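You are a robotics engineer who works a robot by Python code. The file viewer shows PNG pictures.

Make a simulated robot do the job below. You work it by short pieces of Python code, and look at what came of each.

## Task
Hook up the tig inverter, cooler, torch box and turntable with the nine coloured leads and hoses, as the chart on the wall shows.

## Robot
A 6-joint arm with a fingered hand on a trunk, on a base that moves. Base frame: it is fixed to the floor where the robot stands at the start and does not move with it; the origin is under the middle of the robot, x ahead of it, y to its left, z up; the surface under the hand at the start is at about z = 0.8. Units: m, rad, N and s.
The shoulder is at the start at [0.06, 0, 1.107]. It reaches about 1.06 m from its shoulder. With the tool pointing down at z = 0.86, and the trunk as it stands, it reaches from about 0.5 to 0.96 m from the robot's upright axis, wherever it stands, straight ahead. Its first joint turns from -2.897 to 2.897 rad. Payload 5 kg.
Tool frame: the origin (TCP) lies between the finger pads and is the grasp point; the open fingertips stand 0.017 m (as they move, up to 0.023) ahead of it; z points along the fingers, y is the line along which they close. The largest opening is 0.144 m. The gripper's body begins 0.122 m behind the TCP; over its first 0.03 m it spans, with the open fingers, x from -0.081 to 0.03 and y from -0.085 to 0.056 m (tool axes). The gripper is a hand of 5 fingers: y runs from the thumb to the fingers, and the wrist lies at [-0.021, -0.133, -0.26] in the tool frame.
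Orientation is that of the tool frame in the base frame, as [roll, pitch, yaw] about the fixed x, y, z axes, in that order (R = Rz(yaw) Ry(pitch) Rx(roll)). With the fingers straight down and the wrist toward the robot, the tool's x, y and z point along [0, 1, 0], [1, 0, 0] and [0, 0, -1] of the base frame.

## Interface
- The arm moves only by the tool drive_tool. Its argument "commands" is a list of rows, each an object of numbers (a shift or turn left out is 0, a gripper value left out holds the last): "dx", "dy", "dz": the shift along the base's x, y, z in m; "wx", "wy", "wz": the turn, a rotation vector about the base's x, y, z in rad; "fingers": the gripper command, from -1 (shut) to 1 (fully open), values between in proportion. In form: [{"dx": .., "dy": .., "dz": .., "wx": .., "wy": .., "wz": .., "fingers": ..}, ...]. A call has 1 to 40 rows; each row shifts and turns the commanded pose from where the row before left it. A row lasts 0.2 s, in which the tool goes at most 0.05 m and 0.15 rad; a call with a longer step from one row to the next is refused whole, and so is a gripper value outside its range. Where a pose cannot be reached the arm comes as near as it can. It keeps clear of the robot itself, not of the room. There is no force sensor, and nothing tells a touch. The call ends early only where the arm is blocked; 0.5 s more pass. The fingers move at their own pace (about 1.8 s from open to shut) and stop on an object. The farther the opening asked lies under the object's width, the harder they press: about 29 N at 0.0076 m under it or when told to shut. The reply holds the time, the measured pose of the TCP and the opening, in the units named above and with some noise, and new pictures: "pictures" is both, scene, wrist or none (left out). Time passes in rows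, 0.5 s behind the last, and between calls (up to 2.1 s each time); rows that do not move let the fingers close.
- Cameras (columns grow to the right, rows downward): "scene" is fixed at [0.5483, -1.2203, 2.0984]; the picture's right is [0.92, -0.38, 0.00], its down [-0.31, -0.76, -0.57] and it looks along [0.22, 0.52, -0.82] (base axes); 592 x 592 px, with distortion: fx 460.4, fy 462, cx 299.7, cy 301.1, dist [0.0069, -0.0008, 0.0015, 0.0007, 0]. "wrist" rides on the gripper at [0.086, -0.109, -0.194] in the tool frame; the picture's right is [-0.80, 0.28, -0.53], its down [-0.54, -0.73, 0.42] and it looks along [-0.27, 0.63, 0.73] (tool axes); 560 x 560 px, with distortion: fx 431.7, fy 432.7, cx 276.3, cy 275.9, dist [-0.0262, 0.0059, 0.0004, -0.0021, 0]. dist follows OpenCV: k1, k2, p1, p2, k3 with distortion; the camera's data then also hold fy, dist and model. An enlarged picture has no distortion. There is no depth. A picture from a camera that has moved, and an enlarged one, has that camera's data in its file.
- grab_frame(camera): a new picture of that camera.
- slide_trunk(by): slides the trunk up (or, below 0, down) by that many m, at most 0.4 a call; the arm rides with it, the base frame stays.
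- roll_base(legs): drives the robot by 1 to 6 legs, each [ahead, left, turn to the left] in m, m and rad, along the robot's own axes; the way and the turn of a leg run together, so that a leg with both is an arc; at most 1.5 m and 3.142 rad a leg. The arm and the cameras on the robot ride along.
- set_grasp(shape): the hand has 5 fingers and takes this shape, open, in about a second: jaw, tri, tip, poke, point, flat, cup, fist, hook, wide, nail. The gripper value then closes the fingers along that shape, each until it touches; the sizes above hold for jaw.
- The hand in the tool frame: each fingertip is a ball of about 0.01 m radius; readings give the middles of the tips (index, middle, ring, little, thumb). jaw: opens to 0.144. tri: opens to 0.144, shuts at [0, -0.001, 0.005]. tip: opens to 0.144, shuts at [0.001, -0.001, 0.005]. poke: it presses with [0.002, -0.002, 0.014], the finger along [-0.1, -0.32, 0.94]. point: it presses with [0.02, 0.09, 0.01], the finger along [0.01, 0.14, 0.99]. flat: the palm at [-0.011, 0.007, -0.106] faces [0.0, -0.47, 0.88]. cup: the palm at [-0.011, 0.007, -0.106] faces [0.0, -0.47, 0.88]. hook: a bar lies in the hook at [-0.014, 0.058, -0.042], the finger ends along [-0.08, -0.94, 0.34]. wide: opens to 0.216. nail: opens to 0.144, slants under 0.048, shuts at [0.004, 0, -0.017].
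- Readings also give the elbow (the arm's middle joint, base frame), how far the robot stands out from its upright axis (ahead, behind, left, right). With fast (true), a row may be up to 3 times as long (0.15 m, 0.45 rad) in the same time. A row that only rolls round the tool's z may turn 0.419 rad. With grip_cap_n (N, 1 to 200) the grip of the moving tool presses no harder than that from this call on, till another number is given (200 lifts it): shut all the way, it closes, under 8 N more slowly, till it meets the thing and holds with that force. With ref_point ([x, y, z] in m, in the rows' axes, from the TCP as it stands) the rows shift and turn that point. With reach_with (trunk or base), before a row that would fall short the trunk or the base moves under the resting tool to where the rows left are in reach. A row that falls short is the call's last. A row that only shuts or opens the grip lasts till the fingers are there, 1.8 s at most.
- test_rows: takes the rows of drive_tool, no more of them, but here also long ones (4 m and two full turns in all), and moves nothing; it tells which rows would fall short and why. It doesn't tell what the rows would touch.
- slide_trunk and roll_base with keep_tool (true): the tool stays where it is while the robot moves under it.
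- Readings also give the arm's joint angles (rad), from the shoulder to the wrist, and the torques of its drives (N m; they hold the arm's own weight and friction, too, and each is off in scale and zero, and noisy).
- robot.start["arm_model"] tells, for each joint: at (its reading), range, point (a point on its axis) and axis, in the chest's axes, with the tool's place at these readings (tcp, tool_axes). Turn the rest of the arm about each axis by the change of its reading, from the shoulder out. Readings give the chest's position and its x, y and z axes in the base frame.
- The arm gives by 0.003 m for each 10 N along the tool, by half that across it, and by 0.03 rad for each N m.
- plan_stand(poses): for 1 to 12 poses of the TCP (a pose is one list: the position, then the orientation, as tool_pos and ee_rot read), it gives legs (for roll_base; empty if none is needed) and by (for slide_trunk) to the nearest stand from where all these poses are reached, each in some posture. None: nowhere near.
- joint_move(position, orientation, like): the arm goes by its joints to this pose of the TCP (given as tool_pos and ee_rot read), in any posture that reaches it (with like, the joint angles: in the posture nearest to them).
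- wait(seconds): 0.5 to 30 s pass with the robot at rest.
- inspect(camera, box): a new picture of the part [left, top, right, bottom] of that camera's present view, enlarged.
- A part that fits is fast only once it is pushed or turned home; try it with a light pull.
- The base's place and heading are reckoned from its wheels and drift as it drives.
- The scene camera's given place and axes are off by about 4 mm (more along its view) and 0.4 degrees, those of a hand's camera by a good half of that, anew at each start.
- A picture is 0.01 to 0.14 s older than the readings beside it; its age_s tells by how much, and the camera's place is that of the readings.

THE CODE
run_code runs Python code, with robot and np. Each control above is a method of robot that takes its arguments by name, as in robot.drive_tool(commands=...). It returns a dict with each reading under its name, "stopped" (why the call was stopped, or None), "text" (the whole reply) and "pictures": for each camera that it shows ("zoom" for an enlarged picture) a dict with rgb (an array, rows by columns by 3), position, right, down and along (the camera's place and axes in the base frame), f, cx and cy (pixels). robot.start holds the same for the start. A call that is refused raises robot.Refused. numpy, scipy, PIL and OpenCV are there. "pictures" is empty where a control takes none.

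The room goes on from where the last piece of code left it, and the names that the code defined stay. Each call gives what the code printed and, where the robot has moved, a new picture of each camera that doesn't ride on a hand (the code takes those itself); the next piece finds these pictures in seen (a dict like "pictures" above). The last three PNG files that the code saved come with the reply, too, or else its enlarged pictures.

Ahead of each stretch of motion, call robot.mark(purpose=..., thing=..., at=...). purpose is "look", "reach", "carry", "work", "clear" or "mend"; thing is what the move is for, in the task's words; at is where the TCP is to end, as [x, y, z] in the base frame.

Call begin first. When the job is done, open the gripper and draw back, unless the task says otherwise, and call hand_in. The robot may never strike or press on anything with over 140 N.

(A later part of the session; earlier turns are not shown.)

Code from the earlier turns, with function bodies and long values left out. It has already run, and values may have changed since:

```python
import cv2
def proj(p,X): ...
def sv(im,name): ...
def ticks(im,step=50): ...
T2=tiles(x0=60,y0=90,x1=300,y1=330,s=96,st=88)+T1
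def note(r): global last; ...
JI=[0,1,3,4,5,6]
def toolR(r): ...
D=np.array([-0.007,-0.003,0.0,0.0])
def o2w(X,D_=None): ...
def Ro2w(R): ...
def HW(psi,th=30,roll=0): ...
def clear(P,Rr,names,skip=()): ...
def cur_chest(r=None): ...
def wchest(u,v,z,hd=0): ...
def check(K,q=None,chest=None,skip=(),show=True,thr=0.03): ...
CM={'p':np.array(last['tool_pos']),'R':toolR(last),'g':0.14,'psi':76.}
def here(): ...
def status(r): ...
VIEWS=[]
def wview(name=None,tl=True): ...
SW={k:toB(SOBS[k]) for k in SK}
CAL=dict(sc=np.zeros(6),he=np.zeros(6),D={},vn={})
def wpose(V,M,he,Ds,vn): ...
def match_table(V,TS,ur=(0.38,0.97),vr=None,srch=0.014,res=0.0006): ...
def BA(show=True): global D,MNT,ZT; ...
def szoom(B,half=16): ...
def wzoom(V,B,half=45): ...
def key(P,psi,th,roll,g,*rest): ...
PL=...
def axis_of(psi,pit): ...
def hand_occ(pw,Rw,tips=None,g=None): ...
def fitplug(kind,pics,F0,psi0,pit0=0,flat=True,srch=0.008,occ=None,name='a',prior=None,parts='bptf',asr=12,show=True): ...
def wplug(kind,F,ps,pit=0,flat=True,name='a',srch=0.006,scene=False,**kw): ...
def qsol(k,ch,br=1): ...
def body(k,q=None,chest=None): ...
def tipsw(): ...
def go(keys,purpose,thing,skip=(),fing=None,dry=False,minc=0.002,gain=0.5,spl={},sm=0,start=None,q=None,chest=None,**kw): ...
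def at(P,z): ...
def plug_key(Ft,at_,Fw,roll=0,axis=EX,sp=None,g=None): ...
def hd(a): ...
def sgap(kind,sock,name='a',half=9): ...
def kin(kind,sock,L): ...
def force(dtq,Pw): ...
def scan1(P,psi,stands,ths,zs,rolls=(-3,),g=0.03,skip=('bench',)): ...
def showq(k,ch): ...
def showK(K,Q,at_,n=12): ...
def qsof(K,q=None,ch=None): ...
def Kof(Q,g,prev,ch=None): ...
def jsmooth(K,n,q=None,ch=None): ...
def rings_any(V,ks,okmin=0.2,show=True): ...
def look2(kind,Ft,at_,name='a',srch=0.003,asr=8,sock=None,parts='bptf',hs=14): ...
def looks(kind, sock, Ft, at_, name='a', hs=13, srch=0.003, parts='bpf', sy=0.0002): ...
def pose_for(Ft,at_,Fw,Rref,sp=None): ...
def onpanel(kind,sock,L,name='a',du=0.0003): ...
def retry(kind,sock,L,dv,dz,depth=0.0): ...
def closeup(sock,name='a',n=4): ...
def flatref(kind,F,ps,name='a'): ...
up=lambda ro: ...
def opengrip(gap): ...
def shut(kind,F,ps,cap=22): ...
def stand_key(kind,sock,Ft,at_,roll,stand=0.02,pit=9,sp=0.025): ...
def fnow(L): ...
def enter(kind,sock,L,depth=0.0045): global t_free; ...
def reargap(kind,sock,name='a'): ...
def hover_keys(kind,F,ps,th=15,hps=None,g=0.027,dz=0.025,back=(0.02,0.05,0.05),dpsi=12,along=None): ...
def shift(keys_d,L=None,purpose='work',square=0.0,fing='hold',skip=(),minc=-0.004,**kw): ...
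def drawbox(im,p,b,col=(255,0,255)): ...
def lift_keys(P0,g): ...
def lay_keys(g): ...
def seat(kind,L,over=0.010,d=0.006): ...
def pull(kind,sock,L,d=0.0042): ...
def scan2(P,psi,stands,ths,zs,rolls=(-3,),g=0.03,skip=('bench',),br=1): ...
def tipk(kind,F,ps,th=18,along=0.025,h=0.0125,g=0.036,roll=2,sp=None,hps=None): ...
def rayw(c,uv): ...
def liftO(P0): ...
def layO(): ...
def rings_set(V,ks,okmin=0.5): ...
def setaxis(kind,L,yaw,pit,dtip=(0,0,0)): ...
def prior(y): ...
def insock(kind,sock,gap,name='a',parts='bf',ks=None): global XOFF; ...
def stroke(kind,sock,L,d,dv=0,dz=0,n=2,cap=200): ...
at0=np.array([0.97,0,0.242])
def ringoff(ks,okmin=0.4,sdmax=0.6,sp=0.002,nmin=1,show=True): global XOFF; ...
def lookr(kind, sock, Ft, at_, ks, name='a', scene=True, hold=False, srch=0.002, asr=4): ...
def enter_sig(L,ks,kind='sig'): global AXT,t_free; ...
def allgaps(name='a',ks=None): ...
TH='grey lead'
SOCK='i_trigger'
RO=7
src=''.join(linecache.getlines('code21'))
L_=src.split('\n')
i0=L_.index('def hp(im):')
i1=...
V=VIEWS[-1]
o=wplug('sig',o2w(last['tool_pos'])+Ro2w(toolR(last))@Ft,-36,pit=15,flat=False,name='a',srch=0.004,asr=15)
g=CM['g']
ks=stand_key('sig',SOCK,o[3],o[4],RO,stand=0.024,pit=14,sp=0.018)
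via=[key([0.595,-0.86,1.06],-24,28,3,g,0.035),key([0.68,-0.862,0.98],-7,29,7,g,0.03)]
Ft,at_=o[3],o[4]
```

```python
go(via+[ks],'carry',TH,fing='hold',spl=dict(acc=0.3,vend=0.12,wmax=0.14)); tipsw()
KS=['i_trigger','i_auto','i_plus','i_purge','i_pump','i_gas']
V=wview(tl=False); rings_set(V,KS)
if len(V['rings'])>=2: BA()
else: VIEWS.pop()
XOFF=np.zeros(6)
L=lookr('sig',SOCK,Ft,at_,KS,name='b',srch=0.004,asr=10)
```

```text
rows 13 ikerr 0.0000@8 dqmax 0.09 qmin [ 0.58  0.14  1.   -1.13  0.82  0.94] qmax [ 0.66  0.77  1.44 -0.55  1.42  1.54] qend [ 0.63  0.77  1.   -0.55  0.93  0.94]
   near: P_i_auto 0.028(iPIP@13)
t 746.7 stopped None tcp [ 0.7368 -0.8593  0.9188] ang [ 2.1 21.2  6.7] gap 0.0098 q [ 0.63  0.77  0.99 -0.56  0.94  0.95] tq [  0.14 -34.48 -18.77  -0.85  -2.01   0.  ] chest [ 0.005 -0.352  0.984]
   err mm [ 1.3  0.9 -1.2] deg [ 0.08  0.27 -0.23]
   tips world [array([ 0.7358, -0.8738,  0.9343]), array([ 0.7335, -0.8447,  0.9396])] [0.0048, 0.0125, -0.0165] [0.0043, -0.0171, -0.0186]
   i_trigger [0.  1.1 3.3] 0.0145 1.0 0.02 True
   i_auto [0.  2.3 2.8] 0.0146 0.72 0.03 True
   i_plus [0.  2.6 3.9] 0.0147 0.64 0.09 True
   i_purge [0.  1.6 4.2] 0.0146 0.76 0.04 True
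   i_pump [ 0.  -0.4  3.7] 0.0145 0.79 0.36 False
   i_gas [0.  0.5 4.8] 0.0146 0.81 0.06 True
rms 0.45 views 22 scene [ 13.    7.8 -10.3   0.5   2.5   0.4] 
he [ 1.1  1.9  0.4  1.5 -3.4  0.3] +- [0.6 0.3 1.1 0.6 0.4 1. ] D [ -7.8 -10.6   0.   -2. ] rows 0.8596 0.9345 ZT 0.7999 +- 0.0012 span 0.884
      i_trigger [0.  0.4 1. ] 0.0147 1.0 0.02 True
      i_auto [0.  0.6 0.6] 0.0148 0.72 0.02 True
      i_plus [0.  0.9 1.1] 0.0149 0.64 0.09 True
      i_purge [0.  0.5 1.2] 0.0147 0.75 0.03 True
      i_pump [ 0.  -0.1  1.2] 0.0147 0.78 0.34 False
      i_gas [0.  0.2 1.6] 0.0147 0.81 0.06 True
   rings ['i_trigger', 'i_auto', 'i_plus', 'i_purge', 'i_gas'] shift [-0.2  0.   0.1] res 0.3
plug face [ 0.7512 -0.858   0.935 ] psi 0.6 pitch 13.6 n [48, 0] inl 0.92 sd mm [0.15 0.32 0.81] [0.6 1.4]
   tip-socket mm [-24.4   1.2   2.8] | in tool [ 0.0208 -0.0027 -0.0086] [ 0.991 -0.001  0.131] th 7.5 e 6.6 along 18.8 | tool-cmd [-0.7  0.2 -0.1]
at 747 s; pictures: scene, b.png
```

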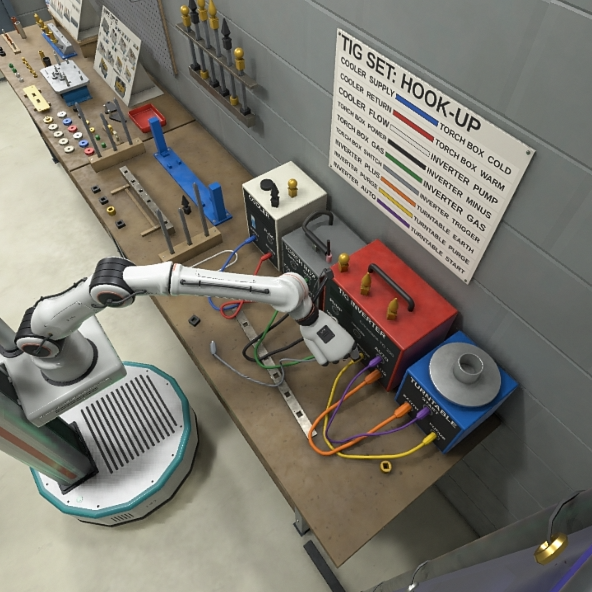

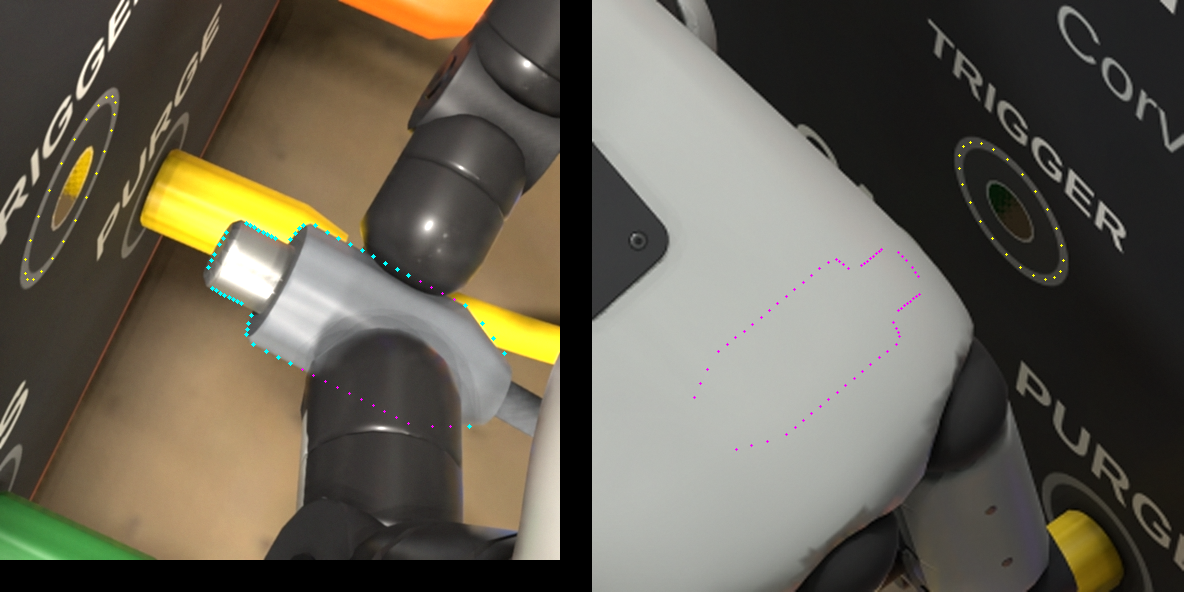

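```python
L=enter_sig(L,KS)
```

```text
rows 3 ikerr 0.0000@1 dqmax 0.09 qmin [ 0.61  0.77  0.83 -0.61  0.94  0.91] qmax [ 0.63  0.87  1.   -0.56  1.06  0.95] qend [ 0.61  0.87  0.83 -0.61  1.06  0.91]
   near: P_i_auto 0.018(iPIP@3), inv 0.021(itip@3)
t 748.5 stopped None tcp [ 0.7535 -0.861   0.9191] ang [ 2.  19.7  6.8] gap 0.0098 q [ 0.61  0.87  0.83 -0.6   1.06  0.9 ] tq [  0.04 -36.1  -18.38  -1.13  -1.81  -0.09] chest [ 0.005 -0.352  0.984]
   err mm [-1.5 -0.3  1.8] deg [-0.    0.03  0.44]
   by kinematics: tip-socket [-5.1 -0.3  2.3] gap 14.5 axis [ 0.6 12. ]
      i_trigger [ 0.  -1.5 -2.5] 0.015 0.76 0.13 True
      i_auto [ 0.  -0.7  0.3] 0.0147 0.65 0.13 True
      i_plus [ 0.  -0.1  1. ] 0.0148 0.36 0.16 False
      i_purge [ 0.  -0.8 -1. ] 0.0148 0.49 0.24 True
      i_gas [ 0.  -0.9 -4.1] 0.015 0.78 0.2 True
   rings ['i_trigger', 'i_auto', 'i_purge', 'i_gas'] shift [ 0.   0.2 -0.7] res 0.6
plug face [ 0.7707 -0.8594  0.9339] psi -0.4 pitch 12.0 n [47] inl 0.98 sd mm [0.06 0.04 0.06] [0.2 0.1]
   tip-socket mm [-4.8 -0.4  1.4] | in tool [ 0.0208 -0.0027 -0.0086] [0.991 0.015 0.131] th 7.5 e 6.6 along 18.8 | tool-cmd [-0.9 -0.2  1.2]
rows 8 ikerr 0.0000@0 dqmax 0.05 qmin [ 0.59  0.87  0.55 -0.7   1.06  0.78] qmax [ 0.61  1.01  0.83 -0.61  1.3   0.91] qend [ 0.59  1.01  0.55 -0.7   1.3   0.78]
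   near: inv 0.014(itip@8), P_i_auto 0.018(iPIP@0), F2 0.025(cam@8), F3 0.029(cam@8)
t 750.4 stopped None tcp [ 0.7583 -0.8609  0.9201] ang [ 1.4 14.6  7. ] gap 0.0098 q [ 0.59  1.01  0.55 -0.7   1.3   0.77] tq [ -3.59 -37.53 -18.2   -0.26  -2.5    0.25] chest [ 0.004 -0.352  0.984]
   err mm [-3.1 -0.4  1.5] deg [0.11 0.13 0.07]
   force [-6.1 -0.4  0.1]
   by kinematics: tip-socket [ 0.9  0.2 -0.1] gap 8.7 axis [-0.4  6.8]
at 750 s; pictures: scene, a.png, b.png
```

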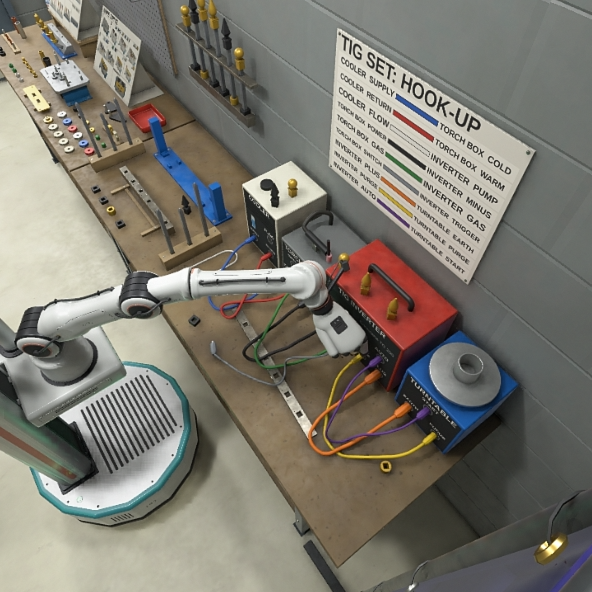

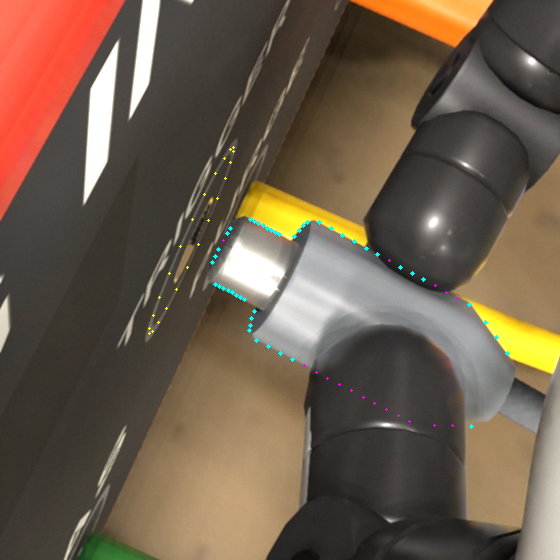

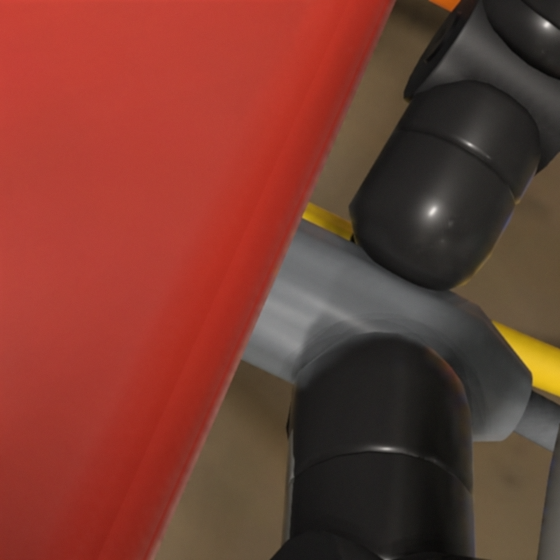

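```python
im=sgap('sig',SOCK,'a',half=10)
V=wview(tl=False); i=len(VIEWS)-1; CAL['vn'][i]=XOFF; pw,Rw,pc,_=wpose(V,MNT,CAL['he'],D,XOFF); print('cam',pc.round(4)); F=pw+Rw@L['Ft']; a=Rw@L['at']
pics=[wzoom(V,F,int(432*0.042/np.linalg.norm(F-pc))),szoom(F+0.004*a,10)]
o=fitplug('sig',pics,F,np.degrees(np.arctan2(a[1],a[0])),np.degrees(np.arcsin(a[2])),flat=False,srch=0.002,asr=4,occ=hand_occ(pw,Rw),name='b'); VIEWS.pop(); CAL['vn'].pop(i,None)
print(XOFF)
```

```text
scene gap i_trigger 5.5 mm
cam [ 0.7926 -0.7788  1.1407]
plug face [ 0.7727 -0.8582  0.933 ] psi 5.8 pitch 16.8 n [21, 0] inl 0.86 sd mm [0.12 0.47 1.19] [0.5 1.1]
[-0.      0.0002 -0.0007 -0.0006  0.0006 -0.0014]
at 750 s; pictures: a.png, b.png
```

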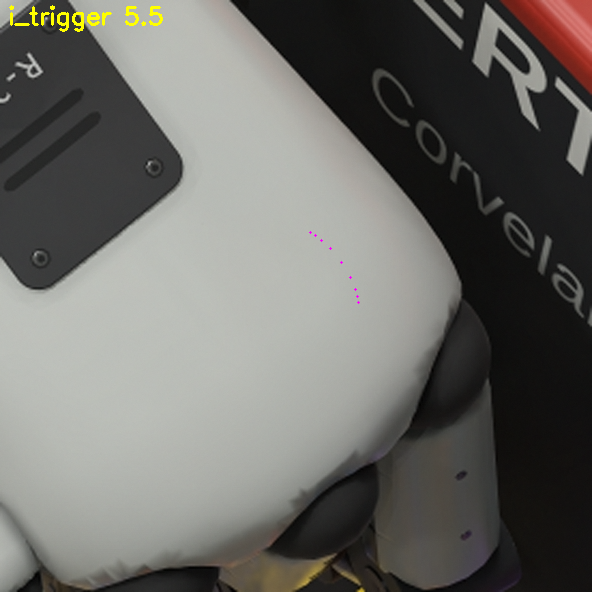

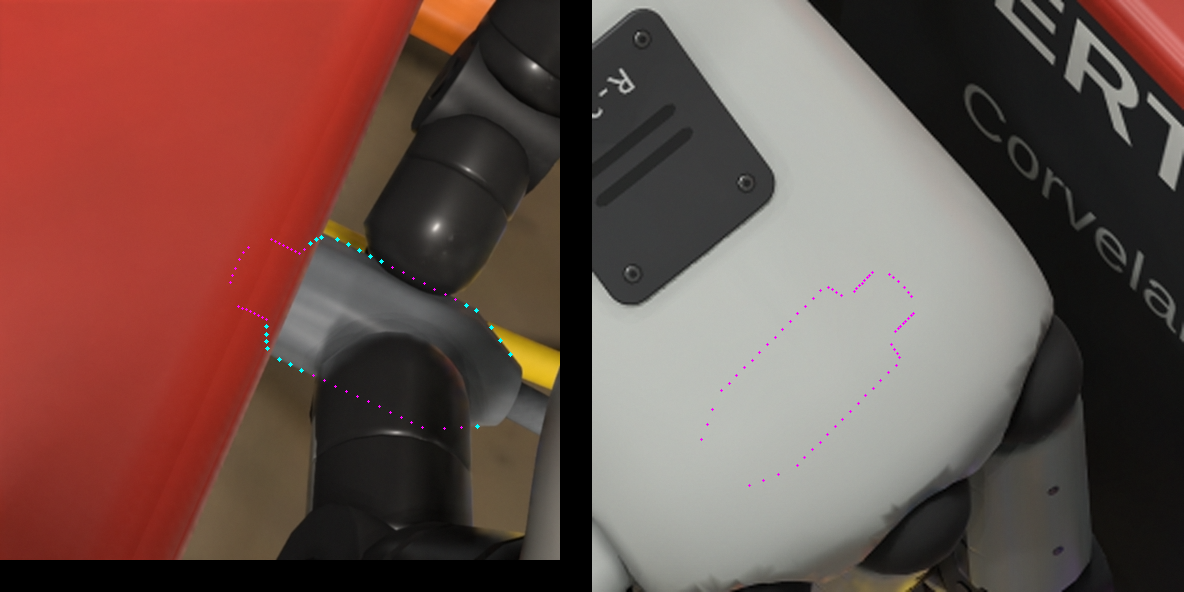

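```python
shift([([-0.005,0.0002,0.0004],0.004),([-0.005,0.0007,0.0017],0.003),([-0.0003,0.0007,0.0017],0.003)],purpose='mend'); print('   force',fnow(L)); tipsw(); L=kin('sig',SOCK,L)
def inh(name='b'):
    V=wview(tl=False); i=len(VIEWS)-1; CAL['vn'][i]=XOFF; pw,Rw,pc,_=wpose(V,MNT,CAL['he'],D,XOFF); F=pw+Rw@L['Ft']; p=wzoom(V,F,int(432*0.042/np.linalg.norm(F-pc))); VIEWS.pop(); CAL['vn'].pop(i,None)
    im=np.array(p['rgb']); a=Rw@L['at']; m=PL['sig']; t=np.linspace(0,2*np.pi,40)[:,None]; e1=np.cross(a,[0,0,1.]); e1/=np.linalg.norm(e1); e2=np.cross(a,e1)
    for c,r_ in ((F,m['rb']),(F-(m['Lb']+m['Lt'])*a,m['rt']),(F+m['Lp']*a,0.0053)):
        for u,v in proj(p,c+r_*(np.cos(t)*e1+np.sin(t)*e2)): cv2.circle(im,(int(round(u)),int(round(v))),1,(255,0,255),-1)
    sv(im,name)
inh()
```

```text
rows 4 ikerr 0.0000@1 dqmax 0.04 qmin [ 0.59  0.98  0.55 -0.7   1.27  0.77] qmax [ 0.59  1.02  0.6  -0.7   1.3   0.79] qend [ 0.59  1.01  0.55 -0.7   1.3   0.77]
   near: inv 0.014(itip@0), P_i_auto 0.019(iPIP@0), F2 0.025(cam@0), F3 0.029(cam@0)
t 751.5 stopped None tcp [ 0.7589 -0.8602  0.9214] ang [ 1.4 14.7  7.1] gap 0.0099 q [ 0.59  1.01  0.56 -0.7   1.31  0.77] tq [ -2.49 -37.74 -18.16  -0.39  -2.66   0.28] chest [ 0.004 -0.352  0.984]
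   err mm [-2.2 -0.5  1.1] deg [0.22 0.02 0.04]
   force [-6.   0.7  0.1]
   tips world [array([ 0.7596, -0.8751,  0.9371]), array([ 0.7562, -0.8462,  0.9406])] [0.0048, 0.0128, -0.0168] [0.0021, -0.0164, -0.0173]
   by kinematics: tip-socket [1.5 0.7 0.2] gap 8.2 axis [-0.4  6.9]
at 752 s; pictures: scene, b.png
```

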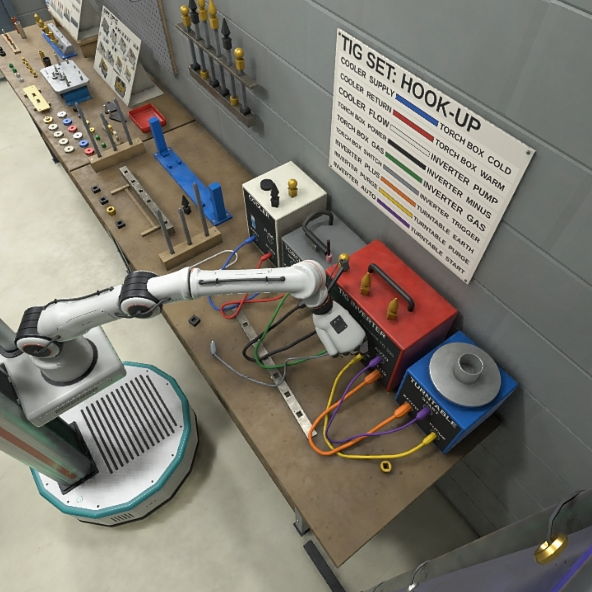

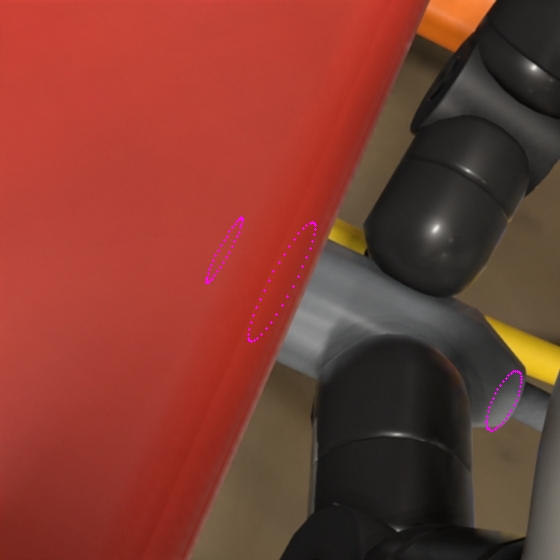

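```python
AXT=axis_of(0,np.radians(16))
shift([([-0.006,0,0],0.005)],purpose='mend',minc=-0.01); L=kin('sig',SOCK,L)
shift([([-0.0005,0,0.001],0.005)],L,square=1.0,purpose='mend'); tipsw()
L0=L; L=lookr('sig',SOCK,L['Ft'],L['at'],KS,scene=True,hold=False,name='a',srch=0.003,asr=8); inh()
```

```text
rows 2 ikerr 0.0000@0 dqmax 0.04 qmin [ 0.59  0.97  0.55 -0.7   1.27  0.77] qmax [ 0.59  1.01  0.62 -0.69  1.3   0.79] qend [ 0.59  0.97  0.62 -0.69  1.27  0.79]
   near: inv 0.014(itip@0), P_i_auto 0.020(iPIP@0), F2 0.026(cam@0), F3 0.030(cam@0)
t 752.8 stopped None tcp [ 0.755  -0.86    0.9211] ang [ 1.4 14.6  7.1] gap 0.0099 q [ 0.6   0.98  0.61 -0.69  1.27  0.78] tq [  0.15 -37.31 -18.21  -1.36  -1.71   0.  ] chest [ 0.005 -0.352  0.984]
   err mm [-0.  -0.2  0.8] deg [0.17 0.13 0.09]
   by kinematics: tip-socket [-2.6  0.7  0.7] gap 12.2 axis [-0.3  6.8]
rows 11 ikerr 0.0000@1 dqmax 0.04 qmin [ 0.59  0.81  0.62 -0.69  0.9   0.79] qmax [ 0.62  0.97  0.95 -0.53  1.26  0.97] qend [ 0.62  0.81  0.95 -0.53  0.9   0.97]
   near: P_i_auto 0.018(iPIP@11), inv 0.020(itip@11), F2 0.029(cam@0)
t 755.4 stopped None tcp [ 0.7559 -0.86    0.9179] ang [ 2.8 23.9  6.2] gap 0.0098 q [ 0.62  0.81  0.96 -0.53  0.9   0.97] tq [ -0.36 -35.65 -18.05  -0.86  -1.95  -0.01] chest [ 0.005 -0.352  0.984]
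   err mm [-1.5 -0.1  0.8] deg [-0.32  0.    0.06]
   tips world [array([ 0.7552, -0.8742,  0.934 ]), array([ 0.7508, -0.8454,  0.9375])] [0.0059, 0.0123, -0.0166] [0.0033, -0.0168, -0.0181]
      i_trigger [0.  1.5 0.3] 0.0147 1.0 0.06 True
      i_auto [0.  2.3 0.3] 0.0147 0.74 0.05 True
      i_plus [0.  1.9 0.4] 0.0148 0.65 0.13 True
      i_purge [ 0.   1.6 -0.2] 0.0151 0.39 0.07 False
      i_gas [0.  1.  0.3] 0.0148 0.82 0.22 True
   rings ['i_trigger', 'i_auto', 'i_plus', 'i_gas'] shift [-0.2 -0.5  0.7] res 0.2
plug face [ 0.7706 -0.8579  0.9348] psi 5.7 pitch 20.0 n [46, 0] inl 0.91 sd mm [0.16 0.33 0.83] [0.5 1.1]
   tip-socket mm [-5.3  2.1  3.5] | in tool [ 0.0202 -0.0039 -0.0088] [ 0.994 -0.086  0.074] th 4.2 e 7.5 along 18.1 | tool-cmd [-1.5 -0.9  1. ]
at 755 s; pictures: scene, a.png, b.png
```

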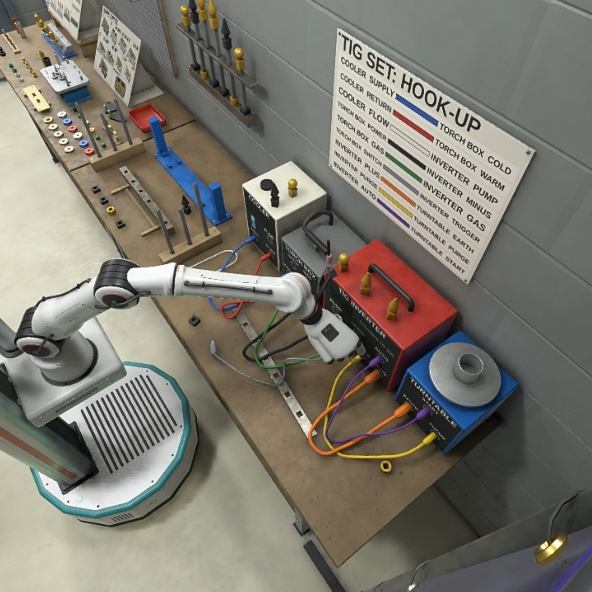

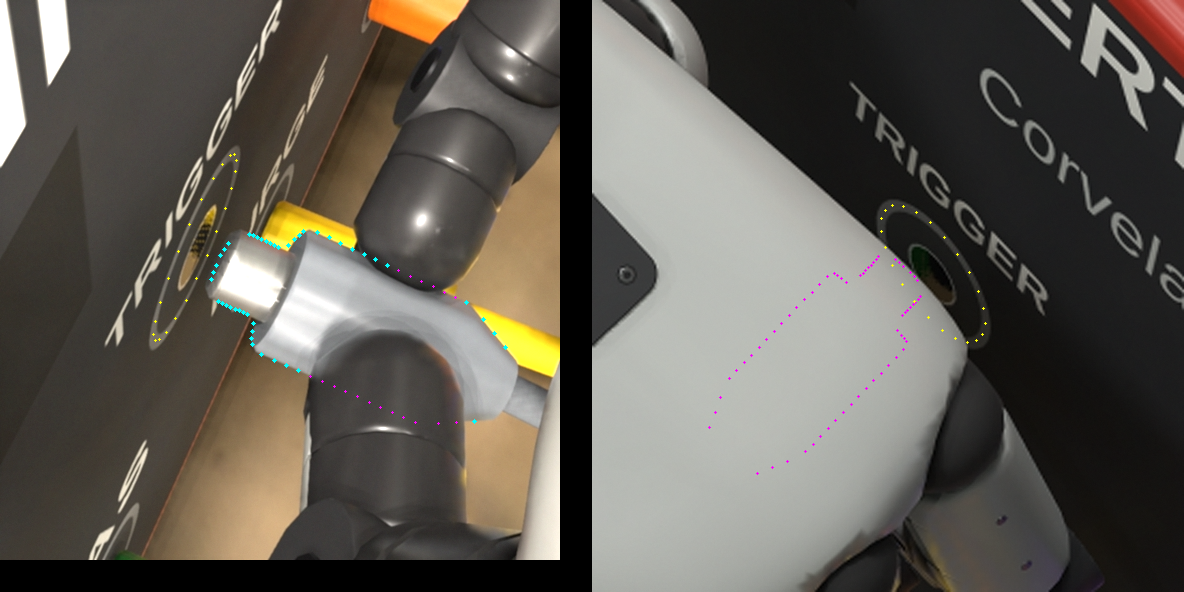

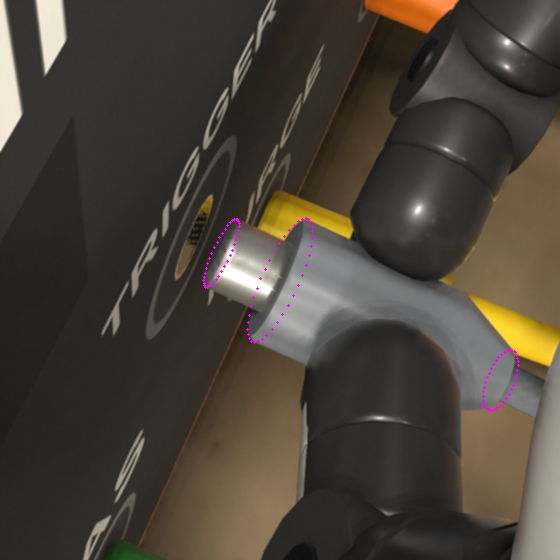

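```python
stands=[(0.05,-0.353,0),(0.05,-0.42,0),(0.05,-0.47,0),(0.05,-0.555,0),(0.005,-0.47,0)]
print('W1'); scan2(at(np.array([0.426,-0.303,0])-0.018*hd(179),0.0145),179,stands,(14,),(0.984,),g=0.027,skip=('bench','white1'))
print('grey root'); scan2(at(np.array([0.452,-0.568,0])-0.018*hd(68),0.0145),68,stands,(14,),(0.984,),g=0.027)
for (u,v,_) in stands:
    ch=wchest(u,v,0.984)
    for s,ro in (('i_trigger',7),('t_switch',9),('c_flow',7),('i_pump',7)):
        k=np.array(plug_key(L['Ft'],L['at'],SW[s]+[-0.004,0,0],ro,axis=axis_of(0,np.radians(5)))[:7],float) if s=='i_trigger' else np.array(plug_key(np.array([0.021,-0.002,-0.008]),at0,SW[s]+[0.004,0,0],ro,axis=axis_of(0,np.radians(2)))[:7],float)
        q=qsol(k,ch); print((u,v),s,k[3:6].round(0),None if q is None else q.round(2),'' if q is None else ', '.join('%s %.3f(%s)'%(n,*b) for n,b in sorted(clear(*body(k,q,ch)).items(),key=lambda x:x[1][0])[:5] if b[0]<0.03))
```

```text
W1
   (0.05, -0.353) 0.984 psi 179 th 14 ro -3 [ 0.23  0.24  2.17  0.26  1.45 -2.52] white2 -0.002(iDIP), rack 0.020(iPIP), pk1 0.045(mPP)
   (0.05, -0.42) 0.984 psi 179 th 14 ro -3 [ 0.07  0.22  2.2   0.38  1.35 -2.41] white2 -0.002(iDIP), rack 0.020(iPIP), pk1 0.045(mPP)
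   (0.05, -0.47) 0.984 psi 179 th 14 ro -3 [-0.05  0.22  2.21  0.47  1.28 -2.32] white2 -0.002(iDIP), rack 0.020(iPIP), pk1 0.045(mPP)
   (0.05, -0.555) 0.984 psi 179 th 14 ro -3 [-0.25  0.25  2.16  0.61  1.17 -2.18] white2 -0.002(iDIP), rack 0.020(iPIP), pk1 0.045(mPP)
   (0.005, -0.47) 0.984 psi 179 th 14 ro -3 [-0.05  0.32  2.06  0.44  1.32 -2.3 ] white2 -0.002(iDIP), rack 0.020(iPIP), pk1 0.045(mPP)
grey root
   (0.05, -0.353) 0.984 psi 68 th 14 ro -3 [ 0.98 -0.04  2.53  1.19  0.65 -1.85] 
   (0.05, -0.42) 0.984 psi 68 th 14 ro -3 
   (0.05, -0.47) 0.984 psi 68 th 14 ro -3 
   (0.05, -0.555) 0.984 psi 68 th 14 ro -3 
   (0.005, -0.47) 0.984 psi 68 th 14 ro -3 
(0.05, -0.353) i_trigger [-4.  9.  7.] [ 0.59  0.95  0.63 -0.82  1.43  0.79] inv 0.005(tbase), F3 0.014(cam), P_i_auto 0.021(iPIP), F2 0.022(cam)
(0.05, -0.353) t_switch [ 0. 16.  9.] [ 0.17  0.42  1.52 -0.86  1.11  1.48] tbox 0.005(ttip), P_t_gas 0.006(iPIP), F1 0.022(cam), cooler 0.027(tIP)
(0.05, -0.353) c_flow [ 0. 16.  7.] [-0.08  0.4   1.55 -0.98  1.27  1.68] cooler 0.005(ttip), tbox 0.011(iPIP)
(0.05, -0.353) i_pump [ 0. 16.  7.] [ 0.49  0.62  1.21 -0.73  1.03  1.13] inv 0.005(ttip), tbox 0.023(tIP)
(0.05, -0.42) i_trigger [-4.  9.  7.] [ 0.51  0.77  0.94 -0.83  1.32  0.96] inv 0.005(tbase), F3 0.014(cam), P_i_auto 0.021(iPIP), F2 0.022(cam)
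(0.05, -0.42) t_switch [ 0. 16.  9.] [ 0.05  0.4   1.55 -0.9   1.17  1.58] tbox 0.005(ttip), P_t_gas 0.006(iPIP), F1 0.022(cam), cooler 0.027(tIP)
(0.05, -0.42) c_flow [ 0. 16.  7.] [-0.2   0.43  1.51 -1.01  1.36  1.74] cooler 0.005(ttip), tbox 0.011(iPIP)
(0.05, -0.42) i_pump [ 0. 16.  7.] [ 0.39  0.53  1.35 -0.79  1.03  1.26] inv 0.005(ttip), tbox 0.023(tIP)
(0.05, -0.47) i_trigger [-4.  9.  7.] [ 0.44  0.68  1.08 -0.85  1.3   1.07] inv 0.005(tbase), F3 0.014(cam), P_i_auto 0.021(iPIP), F2 0.022(cam)
(0.05, -0.47) t_switch [ 0. 16.  9.] [-0.03  0.39  1.55 -0.93  1.23  1.64] tbox 0.005(ttip), P_t_gas 0.006(iPIP), F1 0.022(cam), cooler 0.027(tIP)
(0.05, -0.47) c_flow [ 0. 16.  7.] [-0.28  0.46  1.46 -1.03  1.43  1.77] cooler 0.005(ttip), tbox 0.011(iPIP)
(0.05, -0.47) i_pump [ 0. 16.  7.] [ 0.32  0.48  1.43 -0.83  1.05  1.36] inv 0.005(ttip), tbox 0.023(tIP)
(0.05, -0.555) i_trigger [-4.  9.  7.] [ 0.32  0.58  1.25 -0.89  1.3   1.22] inv 0.005(tbase), F3 0.014(cam), P_i_auto 0.021(iPIP), F2 0.022(cam)
(0.05, -0.555) t_switch [ 0. 16.  9.] [-0.18  0.42  1.51 -0.97  1.33  1.72] tbox 0.005(ttip), P_t_gas 0.006(iPIP), F1 0.022(cam), cooler 0.027(tIP)
(0.05, -0.555) c_flow [ 0. 16.  7.] [-0.41  0.55  1.33 -1.07  1.57  1.8 ] cooler 0.005(ttip), tbox 0.011(iPIP)
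(0.05, -0.555) i_pump [ 0. 16.  7.] [ 0.18  0.42  1.52 -0.9   1.1   1.5 ] inv 0.005(ttip), tbox 0.023(tIP)
(0.005, -0.47) i_trigger [-4.  9.  7.] [ 0.42  0.86  0.8  -0.89  1.44  0.98] inv 0.005(tbase), F3 0.014(cam), P_i_auto 0.021(iPIP), F2 0.022(cam)
(0.005, -0.47) t_switch [ 0. 16.  9.] [-0.03  0.52  1.36 -0.93  1.29  1.58] tbox 0.005(ttip), P_t_gas 0.006(iPIP), F1 0.022(cam), cooler 0.027(tIP)
(0.005, -0.47) c_flow [ 0. 16.  7.] [-0.26  0.59  1.26 -1.04  1.49  1.69] cooler 0.005(ttip), tbox 0.011(iPIP)
(0.005, -0.47) i_pump [ 0. 16.  7.] [ 0.29  0.61  1.23 -0.84  1.13  1.31] inv 0.005(ttip), tbox 0.023(tIP)
at 755 s; pictures: none, as the robot has not moved
```

```python
S=SW[SOCK]
for ps_,pit,dep in ((1,18,0.0005),(1,14,0.002),(1,12,0.003),(2,12,0.003)):
    a=axis_of(np.radians(ps_),np.radians(pit)); k=np.array(plug_key(L['Ft'],L['at'],S+[dep,0,0]-PL['sig']['Lp']*a,6,axis=a)[:7],float); print(ps_,pit,k[3:6].round(1),end=' '); check([k])
Pv=L['Ft']-0.018*L['at']
for ps_,th_ in ((-1,16),(0,18),(0,20)):
    Rw=HW(ps_,th_,6); k=np.r_[S-[0.018-0.005,0,0]-Rw@Pv,ps_,th_,6,0.019]; print('home',ps_,th_,end=' '); check([k])
print(PL['sig'], Pv)
```

```text
1 18 [-1.9 21.8  7.1] rows 0 ikerr 0.0000@0 dqmax 0.00 qmin [ 0.6   0.87  0.84 -0.63  1.04  1.02] qmax [ 0.6   0.87  0.84 -0.63  1.04  1.02] qend [ 0.6   0.87  0.84 -0.63  1.04  1.02]
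   near: inv 0.016(ttip@0), P_i_auto 0.017(iPIP@0)
1 14 [-2.4 17.8  6.9] rows 0 ikerr 0.0000@0 dqmax 0.00 qmin [ 0.59  0.94  0.69 -0.7   1.2   0.93] qmax [ 0.59  0.94  0.69 -0.7   1.2   0.93] qend [ 0.59  0.94  0.69 -0.7   1.2   0.93]
   near: inv 0.014(ttip@0), P_i_auto 0.018(iPIP@0)
1 12 [-2.6 15.8  6.8] rows 0 ikerr 0.0000@0 dqmax 0.00 qmin [ 0.58  1.    0.58 -0.74  1.29  0.88] qmax [ 0.58  1.    0.58 -0.74  1.29  0.88] qend [ 0.58  1.    0.58 -0.74  1.29  0.88]
   near: inv 0.013(ttip@0), P_i_auto 0.019(iPIP@0), F2 0.026(cam@0), F3 0.026(cam@0)
2 12 [-1.7 15.8  6.7] rows 0 ikerr 0.0000@0 dqmax 0.00 qmin [ 0.58  0.99  0.59 -0.73  1.28  0.86] qmax [ 0.58  0.99  0.59 -0.73  1.28  0.86] qend [ 0.58  0.99  0.59 -0.73  1.28  0.86]
   near: inv 0.014(ttip@0), P_i_auto 0.018(iPIP@0), F2 0.026(cam@0), F3 0.027(cam@0)
home -1 16 rows 0 ikerr 0.0000@0 dqmax 0.00 qmin [ 0.57  1.05  0.49 -0.74  1.33  0.83] qmax [ 0.57  1.05  0.49 -0.74  1.33  0.83] qend [ 0.57  1.05  0.49 -0.74  1.33  0.83]
   near: inv 0.003(ttip@0), F2 0.022(cam@0), P_i_auto 0.024(iPIP@0), F3 0.028(cam@0)
home 0 18 rows 0 ikerr 0.0000@0 dqmax 0.00 qmin [ 0.58  0.98  0.61 -0.69  1.22  0.88] qmax [ 0.58  0.98  0.61 -0.69  1.22  0.88] qend [ 0.58  0.98  0.61 -0.69  1.22  0.88]
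   near: inv 0.003(ttip@0), P_i_auto 0.023(iPIP@0), F2 0.026(cam@0)
home 0 20 rows 0 ikerr 0.0000@0 dqmax 0.00 qmin [ 0.59  0.94  0.7  -0.66  1.13  0.93] qmax [ 0.59  0.94  0.7  -0.66  1.13  0.93] qend [ 0.59  0.94  0.7  -0.66  1.13  0.93]
   near: inv 0.004(ttip@0), P_i_auto 0.023(iPIP@0)
{'rb': np.float64(0.009682096315493952), 'Lb': np.float64(0.028239447586857362), 'Lt': np.float64(0.010589792845071512), 'rt': np.float64(0.004841048157746976), 'rp': np.float64(0.005294896422535756), 'Lp': np.float64(0.009682096315493952)} [ 0.0023 -0.0024 -0.0102]
at 755 s; pictures: none, as the robot has not moved
```

```python
AXT=axis_of(np.radians(1),np.radians(17)); e=S-L['tip']+[0,0.0007,0.002]
shift([([0.0005,e[1],e[2]],0.004),([e[0]-0.0005,e[1],e[2]],0.003)],L,square=1.0,purpose='mend'); tipsw()
t_free=np.array(last['joint torques'])[JI]
L=kin('sig',SOCK,L); L1=lookr('sig',SOCK,L['Ft'],L['at'],KS,scene=True,hold=False,name='a',srch=0.002,asr=5)
z=szoom(S-[0.006,0,0],6); im=np.array(z['rgb']); t=np.linspace(0,2*np.pi,40)[:,None]
for u,v in proj(z,S+0.0053*(np.cos(t)*[0,1,0]+np.sin(t)*[0,0,1])): cv2.circle(im,(int(round(u)),int(round(v))),1,(255,255,0),-1)
sv(im,'b')
```

```text
rows 10 ikerr 0.0000@0 dqmax 0.02 qmin [ 0.6   0.81  0.8  -0.63  0.9   0.97] qmax [ 0.62  0.89  0.95 -0.53  1.09  0.99] qend [ 0.6   0.89  0.8  -0.63  1.09  0.98]
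   near: inv 0.016(ttip@10), P_i_auto 0.018(iPIP@0)
t 757.5 stopped None tcp [ 0.7585 -0.8605  0.9175] ang [-1.5 20.8  7.8] gap 0.0087 q [ 0.6   0.88  0.81 -0.62  1.08  0.97] tq [ -3.09 -36.28 -19.35  -0.53  -2.68   0.13] chest [ 0.004 -0.352  0.984]
   err mm [-2.4 -1.5  0.7] deg [-0.01 -0.06  0.34]
   tips world [array([ 0.7577, -0.8751,  0.9333]), array([ 0.7576, -0.8454,  0.9386])] [0.0059, 0.0123, -0.0166] [0.0055, -0.0178, -0.0181]
   by kinematics: tip-socket [-2.1 -0.3  2.1] gap 11.4 axis [ 1.2 16.8]
      i_trigger [0.  1.4 6.4] 0.0143 0.35 0.11 False
      i_auto [0.  1.9 3.9] 0.0146 0.54 0.27 False
      i_plus [0.  1.6 4.5] 0.0146 0.35 0.37 False
      i_purge [ 0.  -3.8 -2.2] 0.015 0.06 0.39 False
      i_gas [0.  0.4 9.5] 0.0143 0.58 0.25 False
plug face [ 0.774  -0.8605  0.9331] psi -0.5 pitch 17.7 n [42, 0] inl 0.95 sd mm [0.13 0.33 0.87] [0.5 1.2]
   tip-socket mm [-1.8 -1.5  1.5] | in tool [ 0.0204 -0.003  -0.0082] [ 0.997 -0.058  0.059] th 3.4 e 8.3 along 18.1 | tool-cmd [-3.1 -1.9  1.1]
at 758 s; pictures: scene, a.png, b.png
```

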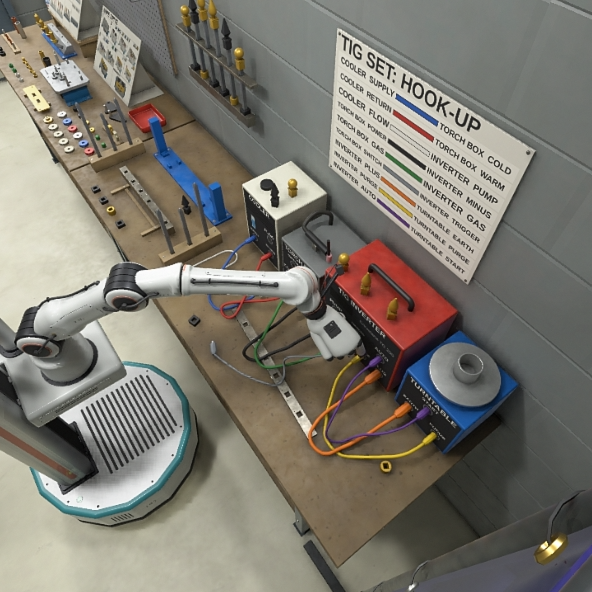

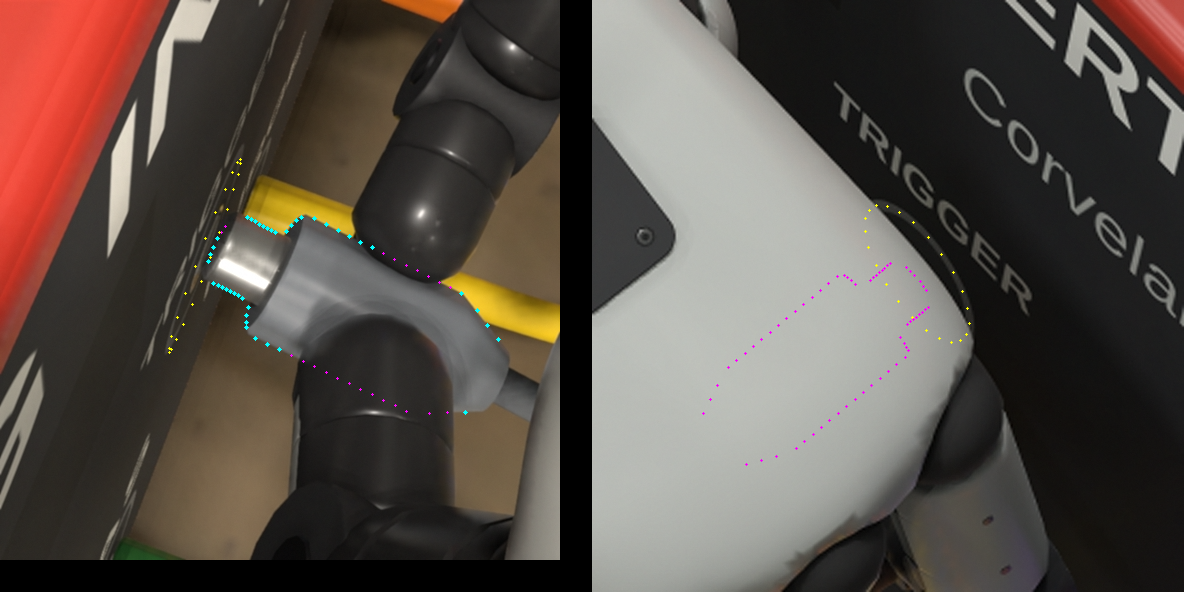

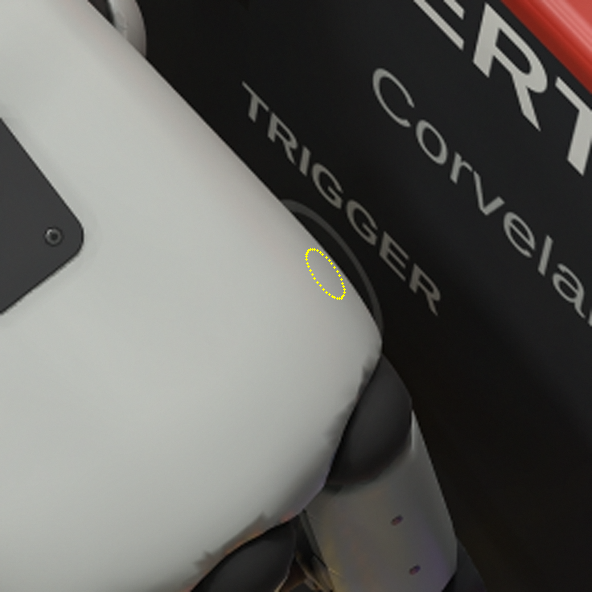

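```python
tf=np.array([0.0,-36.25,-18.3,-1.1,-1.85,-0.03])
tq=[]
for i in range(3):
    r=note(robot.wait(seconds=0.5)); tq.append(np.array(last['joint torques'])[JI]); print(tq[-1].round(2),(o2w(last['tool_pos'])-np.array(here()[:3])).round(4),np.array(last['fingertips'])[[0,4]].round(4).tolist())
dt=np.mean(tq,0)-tf; print(dt.round(2))
print('at tip',force(dt,L['tip']))
k=np.array(here()); Rw=HW(*k[3:6])
for nm,pt in (('tbase',[0.03,-0.06,-0.11]),('cam',[0.086,-0.109,-0.194]),('iPIP',[0.01,0.05,-0.05]),('tIP',[0.01,-0.05,-0.03])):
    print(nm,force(dt,k[:3]+Rw@pt))
V=wview(tl=False); i=len(VIEWS)-1; CAL['vn'][i]=XOFF; a=wzoom(V,S-[0.003,0,0],47); VIEWS.pop(); CAL['vn'].pop(i,None); sv(np.clip(np.array(a['rgb'])*1.5,0,255).astype(np.uint8),'a'); sv(V['w']['rgb'],'b')
```

```text
[ -3.61 -36.85 -18.93  -0.18  -2.87   0.25] [-0.0024 -0.0015  0.0005] [[0.0059, 0.0123, -0.0166], [0.0055, -0.0178, -0.0181]]
[ -3.47 -36.84 -18.73  -0.22  -2.88   0.22] [-0.0023 -0.0015  0.0005] [[0.0059, 0.0123, -0.0166], [0.0055, -0.0178, -0.0181]]
[ -3.34 -35.87 -19.09  -0.34  -2.78   0.08] [-0.002  -0.0012  0.0007] [[0.0059, 0.0123, -0.0166], [0.0037, -0.0172, -0.0177]]
[-3.47 -0.27 -0.62  0.85 -0.99  0.21]
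at tip (array([-7.3,  0.2,  0.6]), array([0.7, 0.6, 0.6]), array([ 0.05, -0.54,  0.5 ,  0.02, -0.07, -0.02]))
tbase (array([-10.3,   1.1,  -0.1]), array([1.1, 0.8, 0.6]), array([ 0.5 , -0.68,  0.71,  0.26, -0.17, -0.05]))
cam (array([-11. ,   0.7,  -2.5]), array([1.7, 0.8, 0.5]), array([ 0.69,  0.34,  1.08,  0.58, -0.65,  0.04]))
iPIP (array([-6.2,  0. ,  0.2]), array([0.7, 0.7, 0.6]), array([-0.04, -0.36,  0.36,  0.23, -0.06,  0.36]))
tIP (array([-7.2, -0. ,  0.5]), array([0.7, 0.6, 0.6]), array([-0.13, -0.51,  0.44,  0.03, -0.3 , -0.21]))
at 759 s; pictures: scene, a.png, b.png
```

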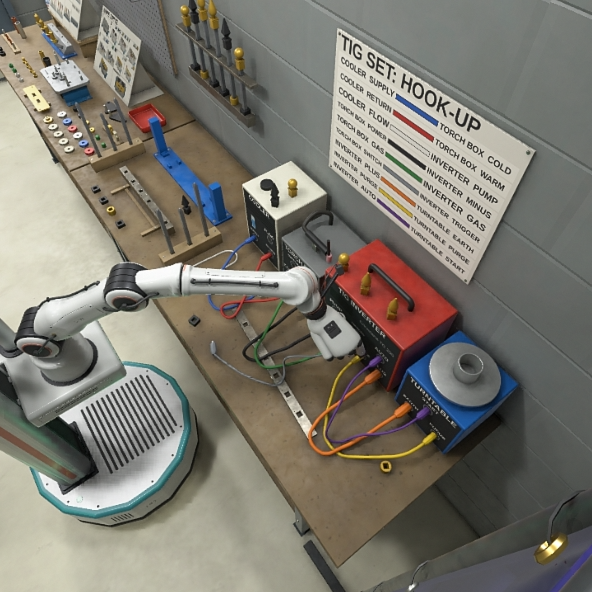

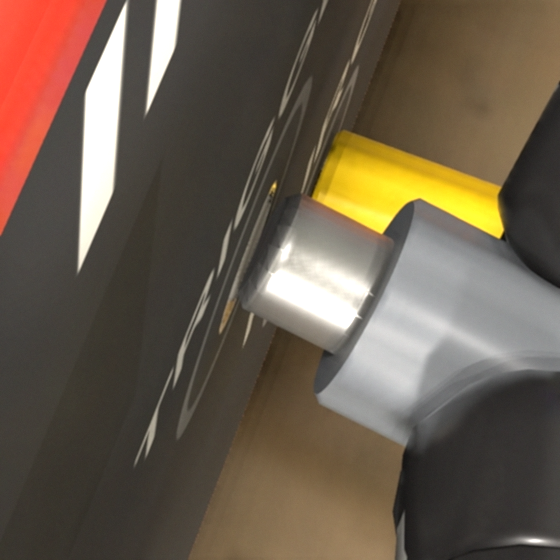

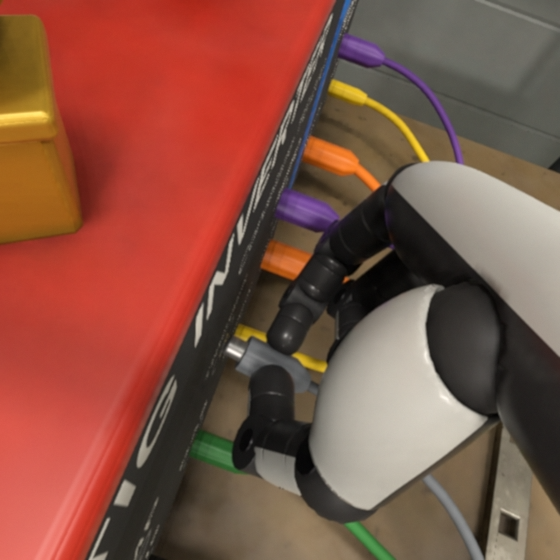

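```python
shift([([-0.003,0.0003,0.0003],0.003),([-0.003,0.0011,0.0016],0.002)],purpose='mend'); print(force(np.array(last['joint torques'])[JI]-tf,L['tip'])[0]); L=kin('sig',SOCK,L)
def mouth(name='a'):
    V=wview(tl=False); i=len(VIEWS)-1; CAL['vn'][i]=XOFF; a=wzoom(V,SW[SOCK]-[0.003,0,0],47); VIEWS.pop(); CAL['vn'].pop(i,None); sv(ticks(np.clip(np.array(a['rgb'])*1.5,0,255).astype(np.uint8)),name); return a
mouth('b')
L1=lookr('sig',SOCK,L['Ft'],L['at'],KS,scene=False,hold=True,name='a',srch=0.002,asr=5)
```

```text
rows 2 ikerr 0.0000@2 dqmax 0.02 qmin [ 0.6   0.87  0.79 -0.64  1.09  0.98] qmax [ 0.6   0.89  0.81 -0.63  1.1   0.99] qend [ 0.6   0.87  0.81 -0.63  1.09  0.99]
   near: inv 0.016(ttip@0), P_i_auto 0.018(iPIP@0)
t 759.8 stopped None tcp [ 0.7586 -0.8571  0.92  ] ang [-1.4 21.1  7.8] gap 0.0086 q [ 0.6   0.87  0.82 -0.62  1.08  0.98] tq [ -0.46 -35.84 -18.51  -1.13  -1.84  -0.12] chest [ 0.006 -0.354  0.984]
   err mm [0.7 0.9 1.6] deg [ 0.08 -0.3   0.49]
[-0.1 -0.3  0.1]
   by kinematics: tip-socket [-2.   3.3  5. ] gap 11.2 axis [ 1.3 17. ]
      i_trigger [0.  2.8 6.9] 0.0143 0.33 0.07 False
      i_auto [0.  4.9 6. ] 0.0144 0.53 0.19 True
      i_plus [0.  5.9 8.7] 0.0144 0.36 0.38 False
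      i_purge [ 0.  -4.  -9.8] 0.0144 0.06 0.35 False
      i_gas [ 0.   2.1 10.5] 0.0143 0.5 0.19 True
   rings ['i_auto', 'i_gas'] shift [-0.6 -1.2 -0.5] res 0.1
plug face [ 0.774  -0.858   0.9356] psi -3.6 pitch 16.6 n [48] inl 0.90 sd mm [0.06 0.04 0.06] [0.2 0.1]
   tip-socket mm [-1.7  0.5  3.8] | in tool [ 0.0209 -0.0026 -0.0088] [ 0.997 -0.001  0.074] th 4.2 e 7.4 along 18.5 | tool-cmd [-0.3 -0.1  1.2]
at 760 s; pictures: scene, b.png, a.png
```

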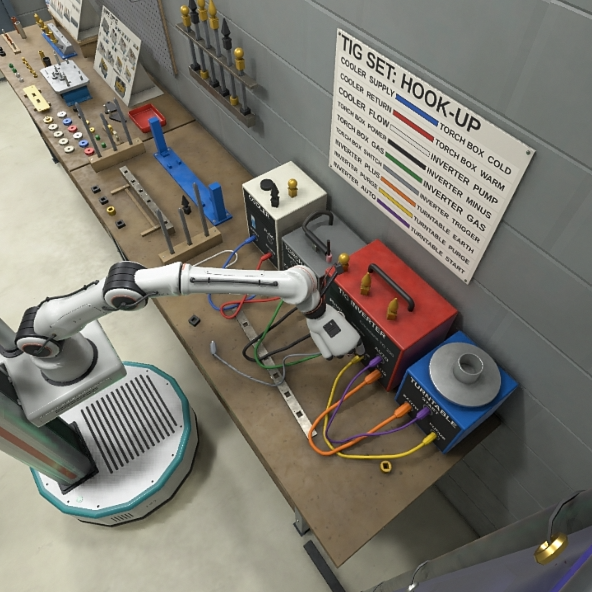

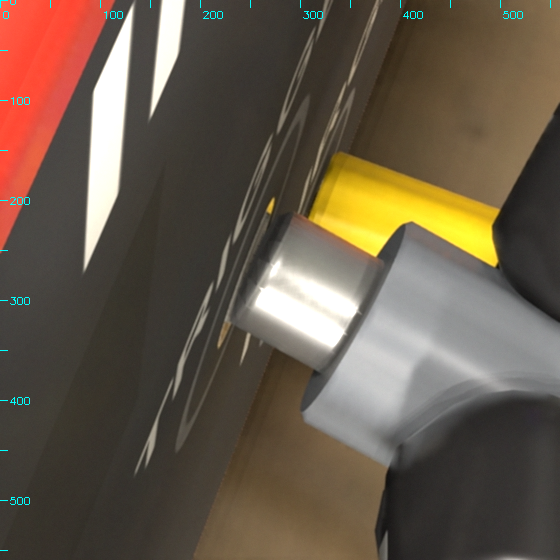

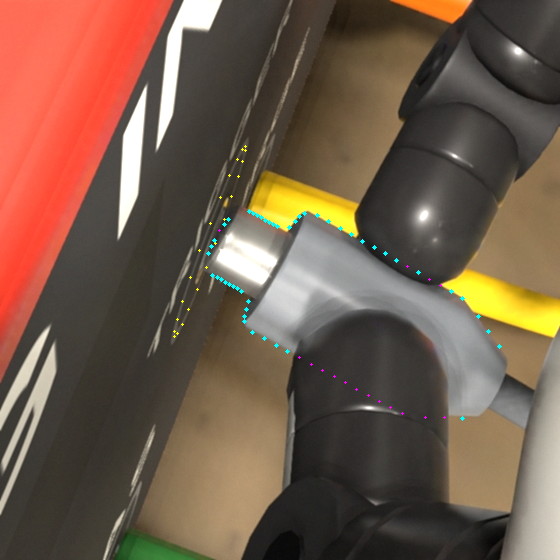

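```python
t_free=np.array(last['joint torques'])[JI]; L=L1
shift([([0.0003,0.0010,-0.0004],0.002),([0.0018,0.0008,-0.0010],0.002)],purpose='mend'); print(fnow(L)); L=kin('sig',SOCK,L); mouth('b')
```

```text
rows 2 ikerr 0.0000@2 dqmax 0.01 qmin [ 0.6   0.87  0.82 -0.63  1.08  0.99] qmax [ 0.6   0.87  0.83 -0.63  1.08  0.99] qend [ 0.6   0.87  0.82 -0.63  1.08  0.99]
   near: inv 0.017(ttip@2), P_i_auto 0.020(iPIP@2)
t 760.7 stopped None tcp [ 0.757  -0.8564  0.9174] ang [-2.1 20.9  7.9] gap 0.0069 q [ 0.6   0.87  0.82 -0.63  1.08  0.99] tq [ -2.18 -35.77 -17.53  -0.57  -2.09  -0.04] chest [ 0.005 -0.354  0.984]
   err mm [-2.8  0.8 -0. ] deg [ 0.09 -0.12 -0.19]
[-3.  -0.6  1.2]
   by kinematics: tip-socket [-3.3  0.4  1.8] gap 12.5 axis [-4.1 16.3]
at 761 s; pictures: scene, b.png
```

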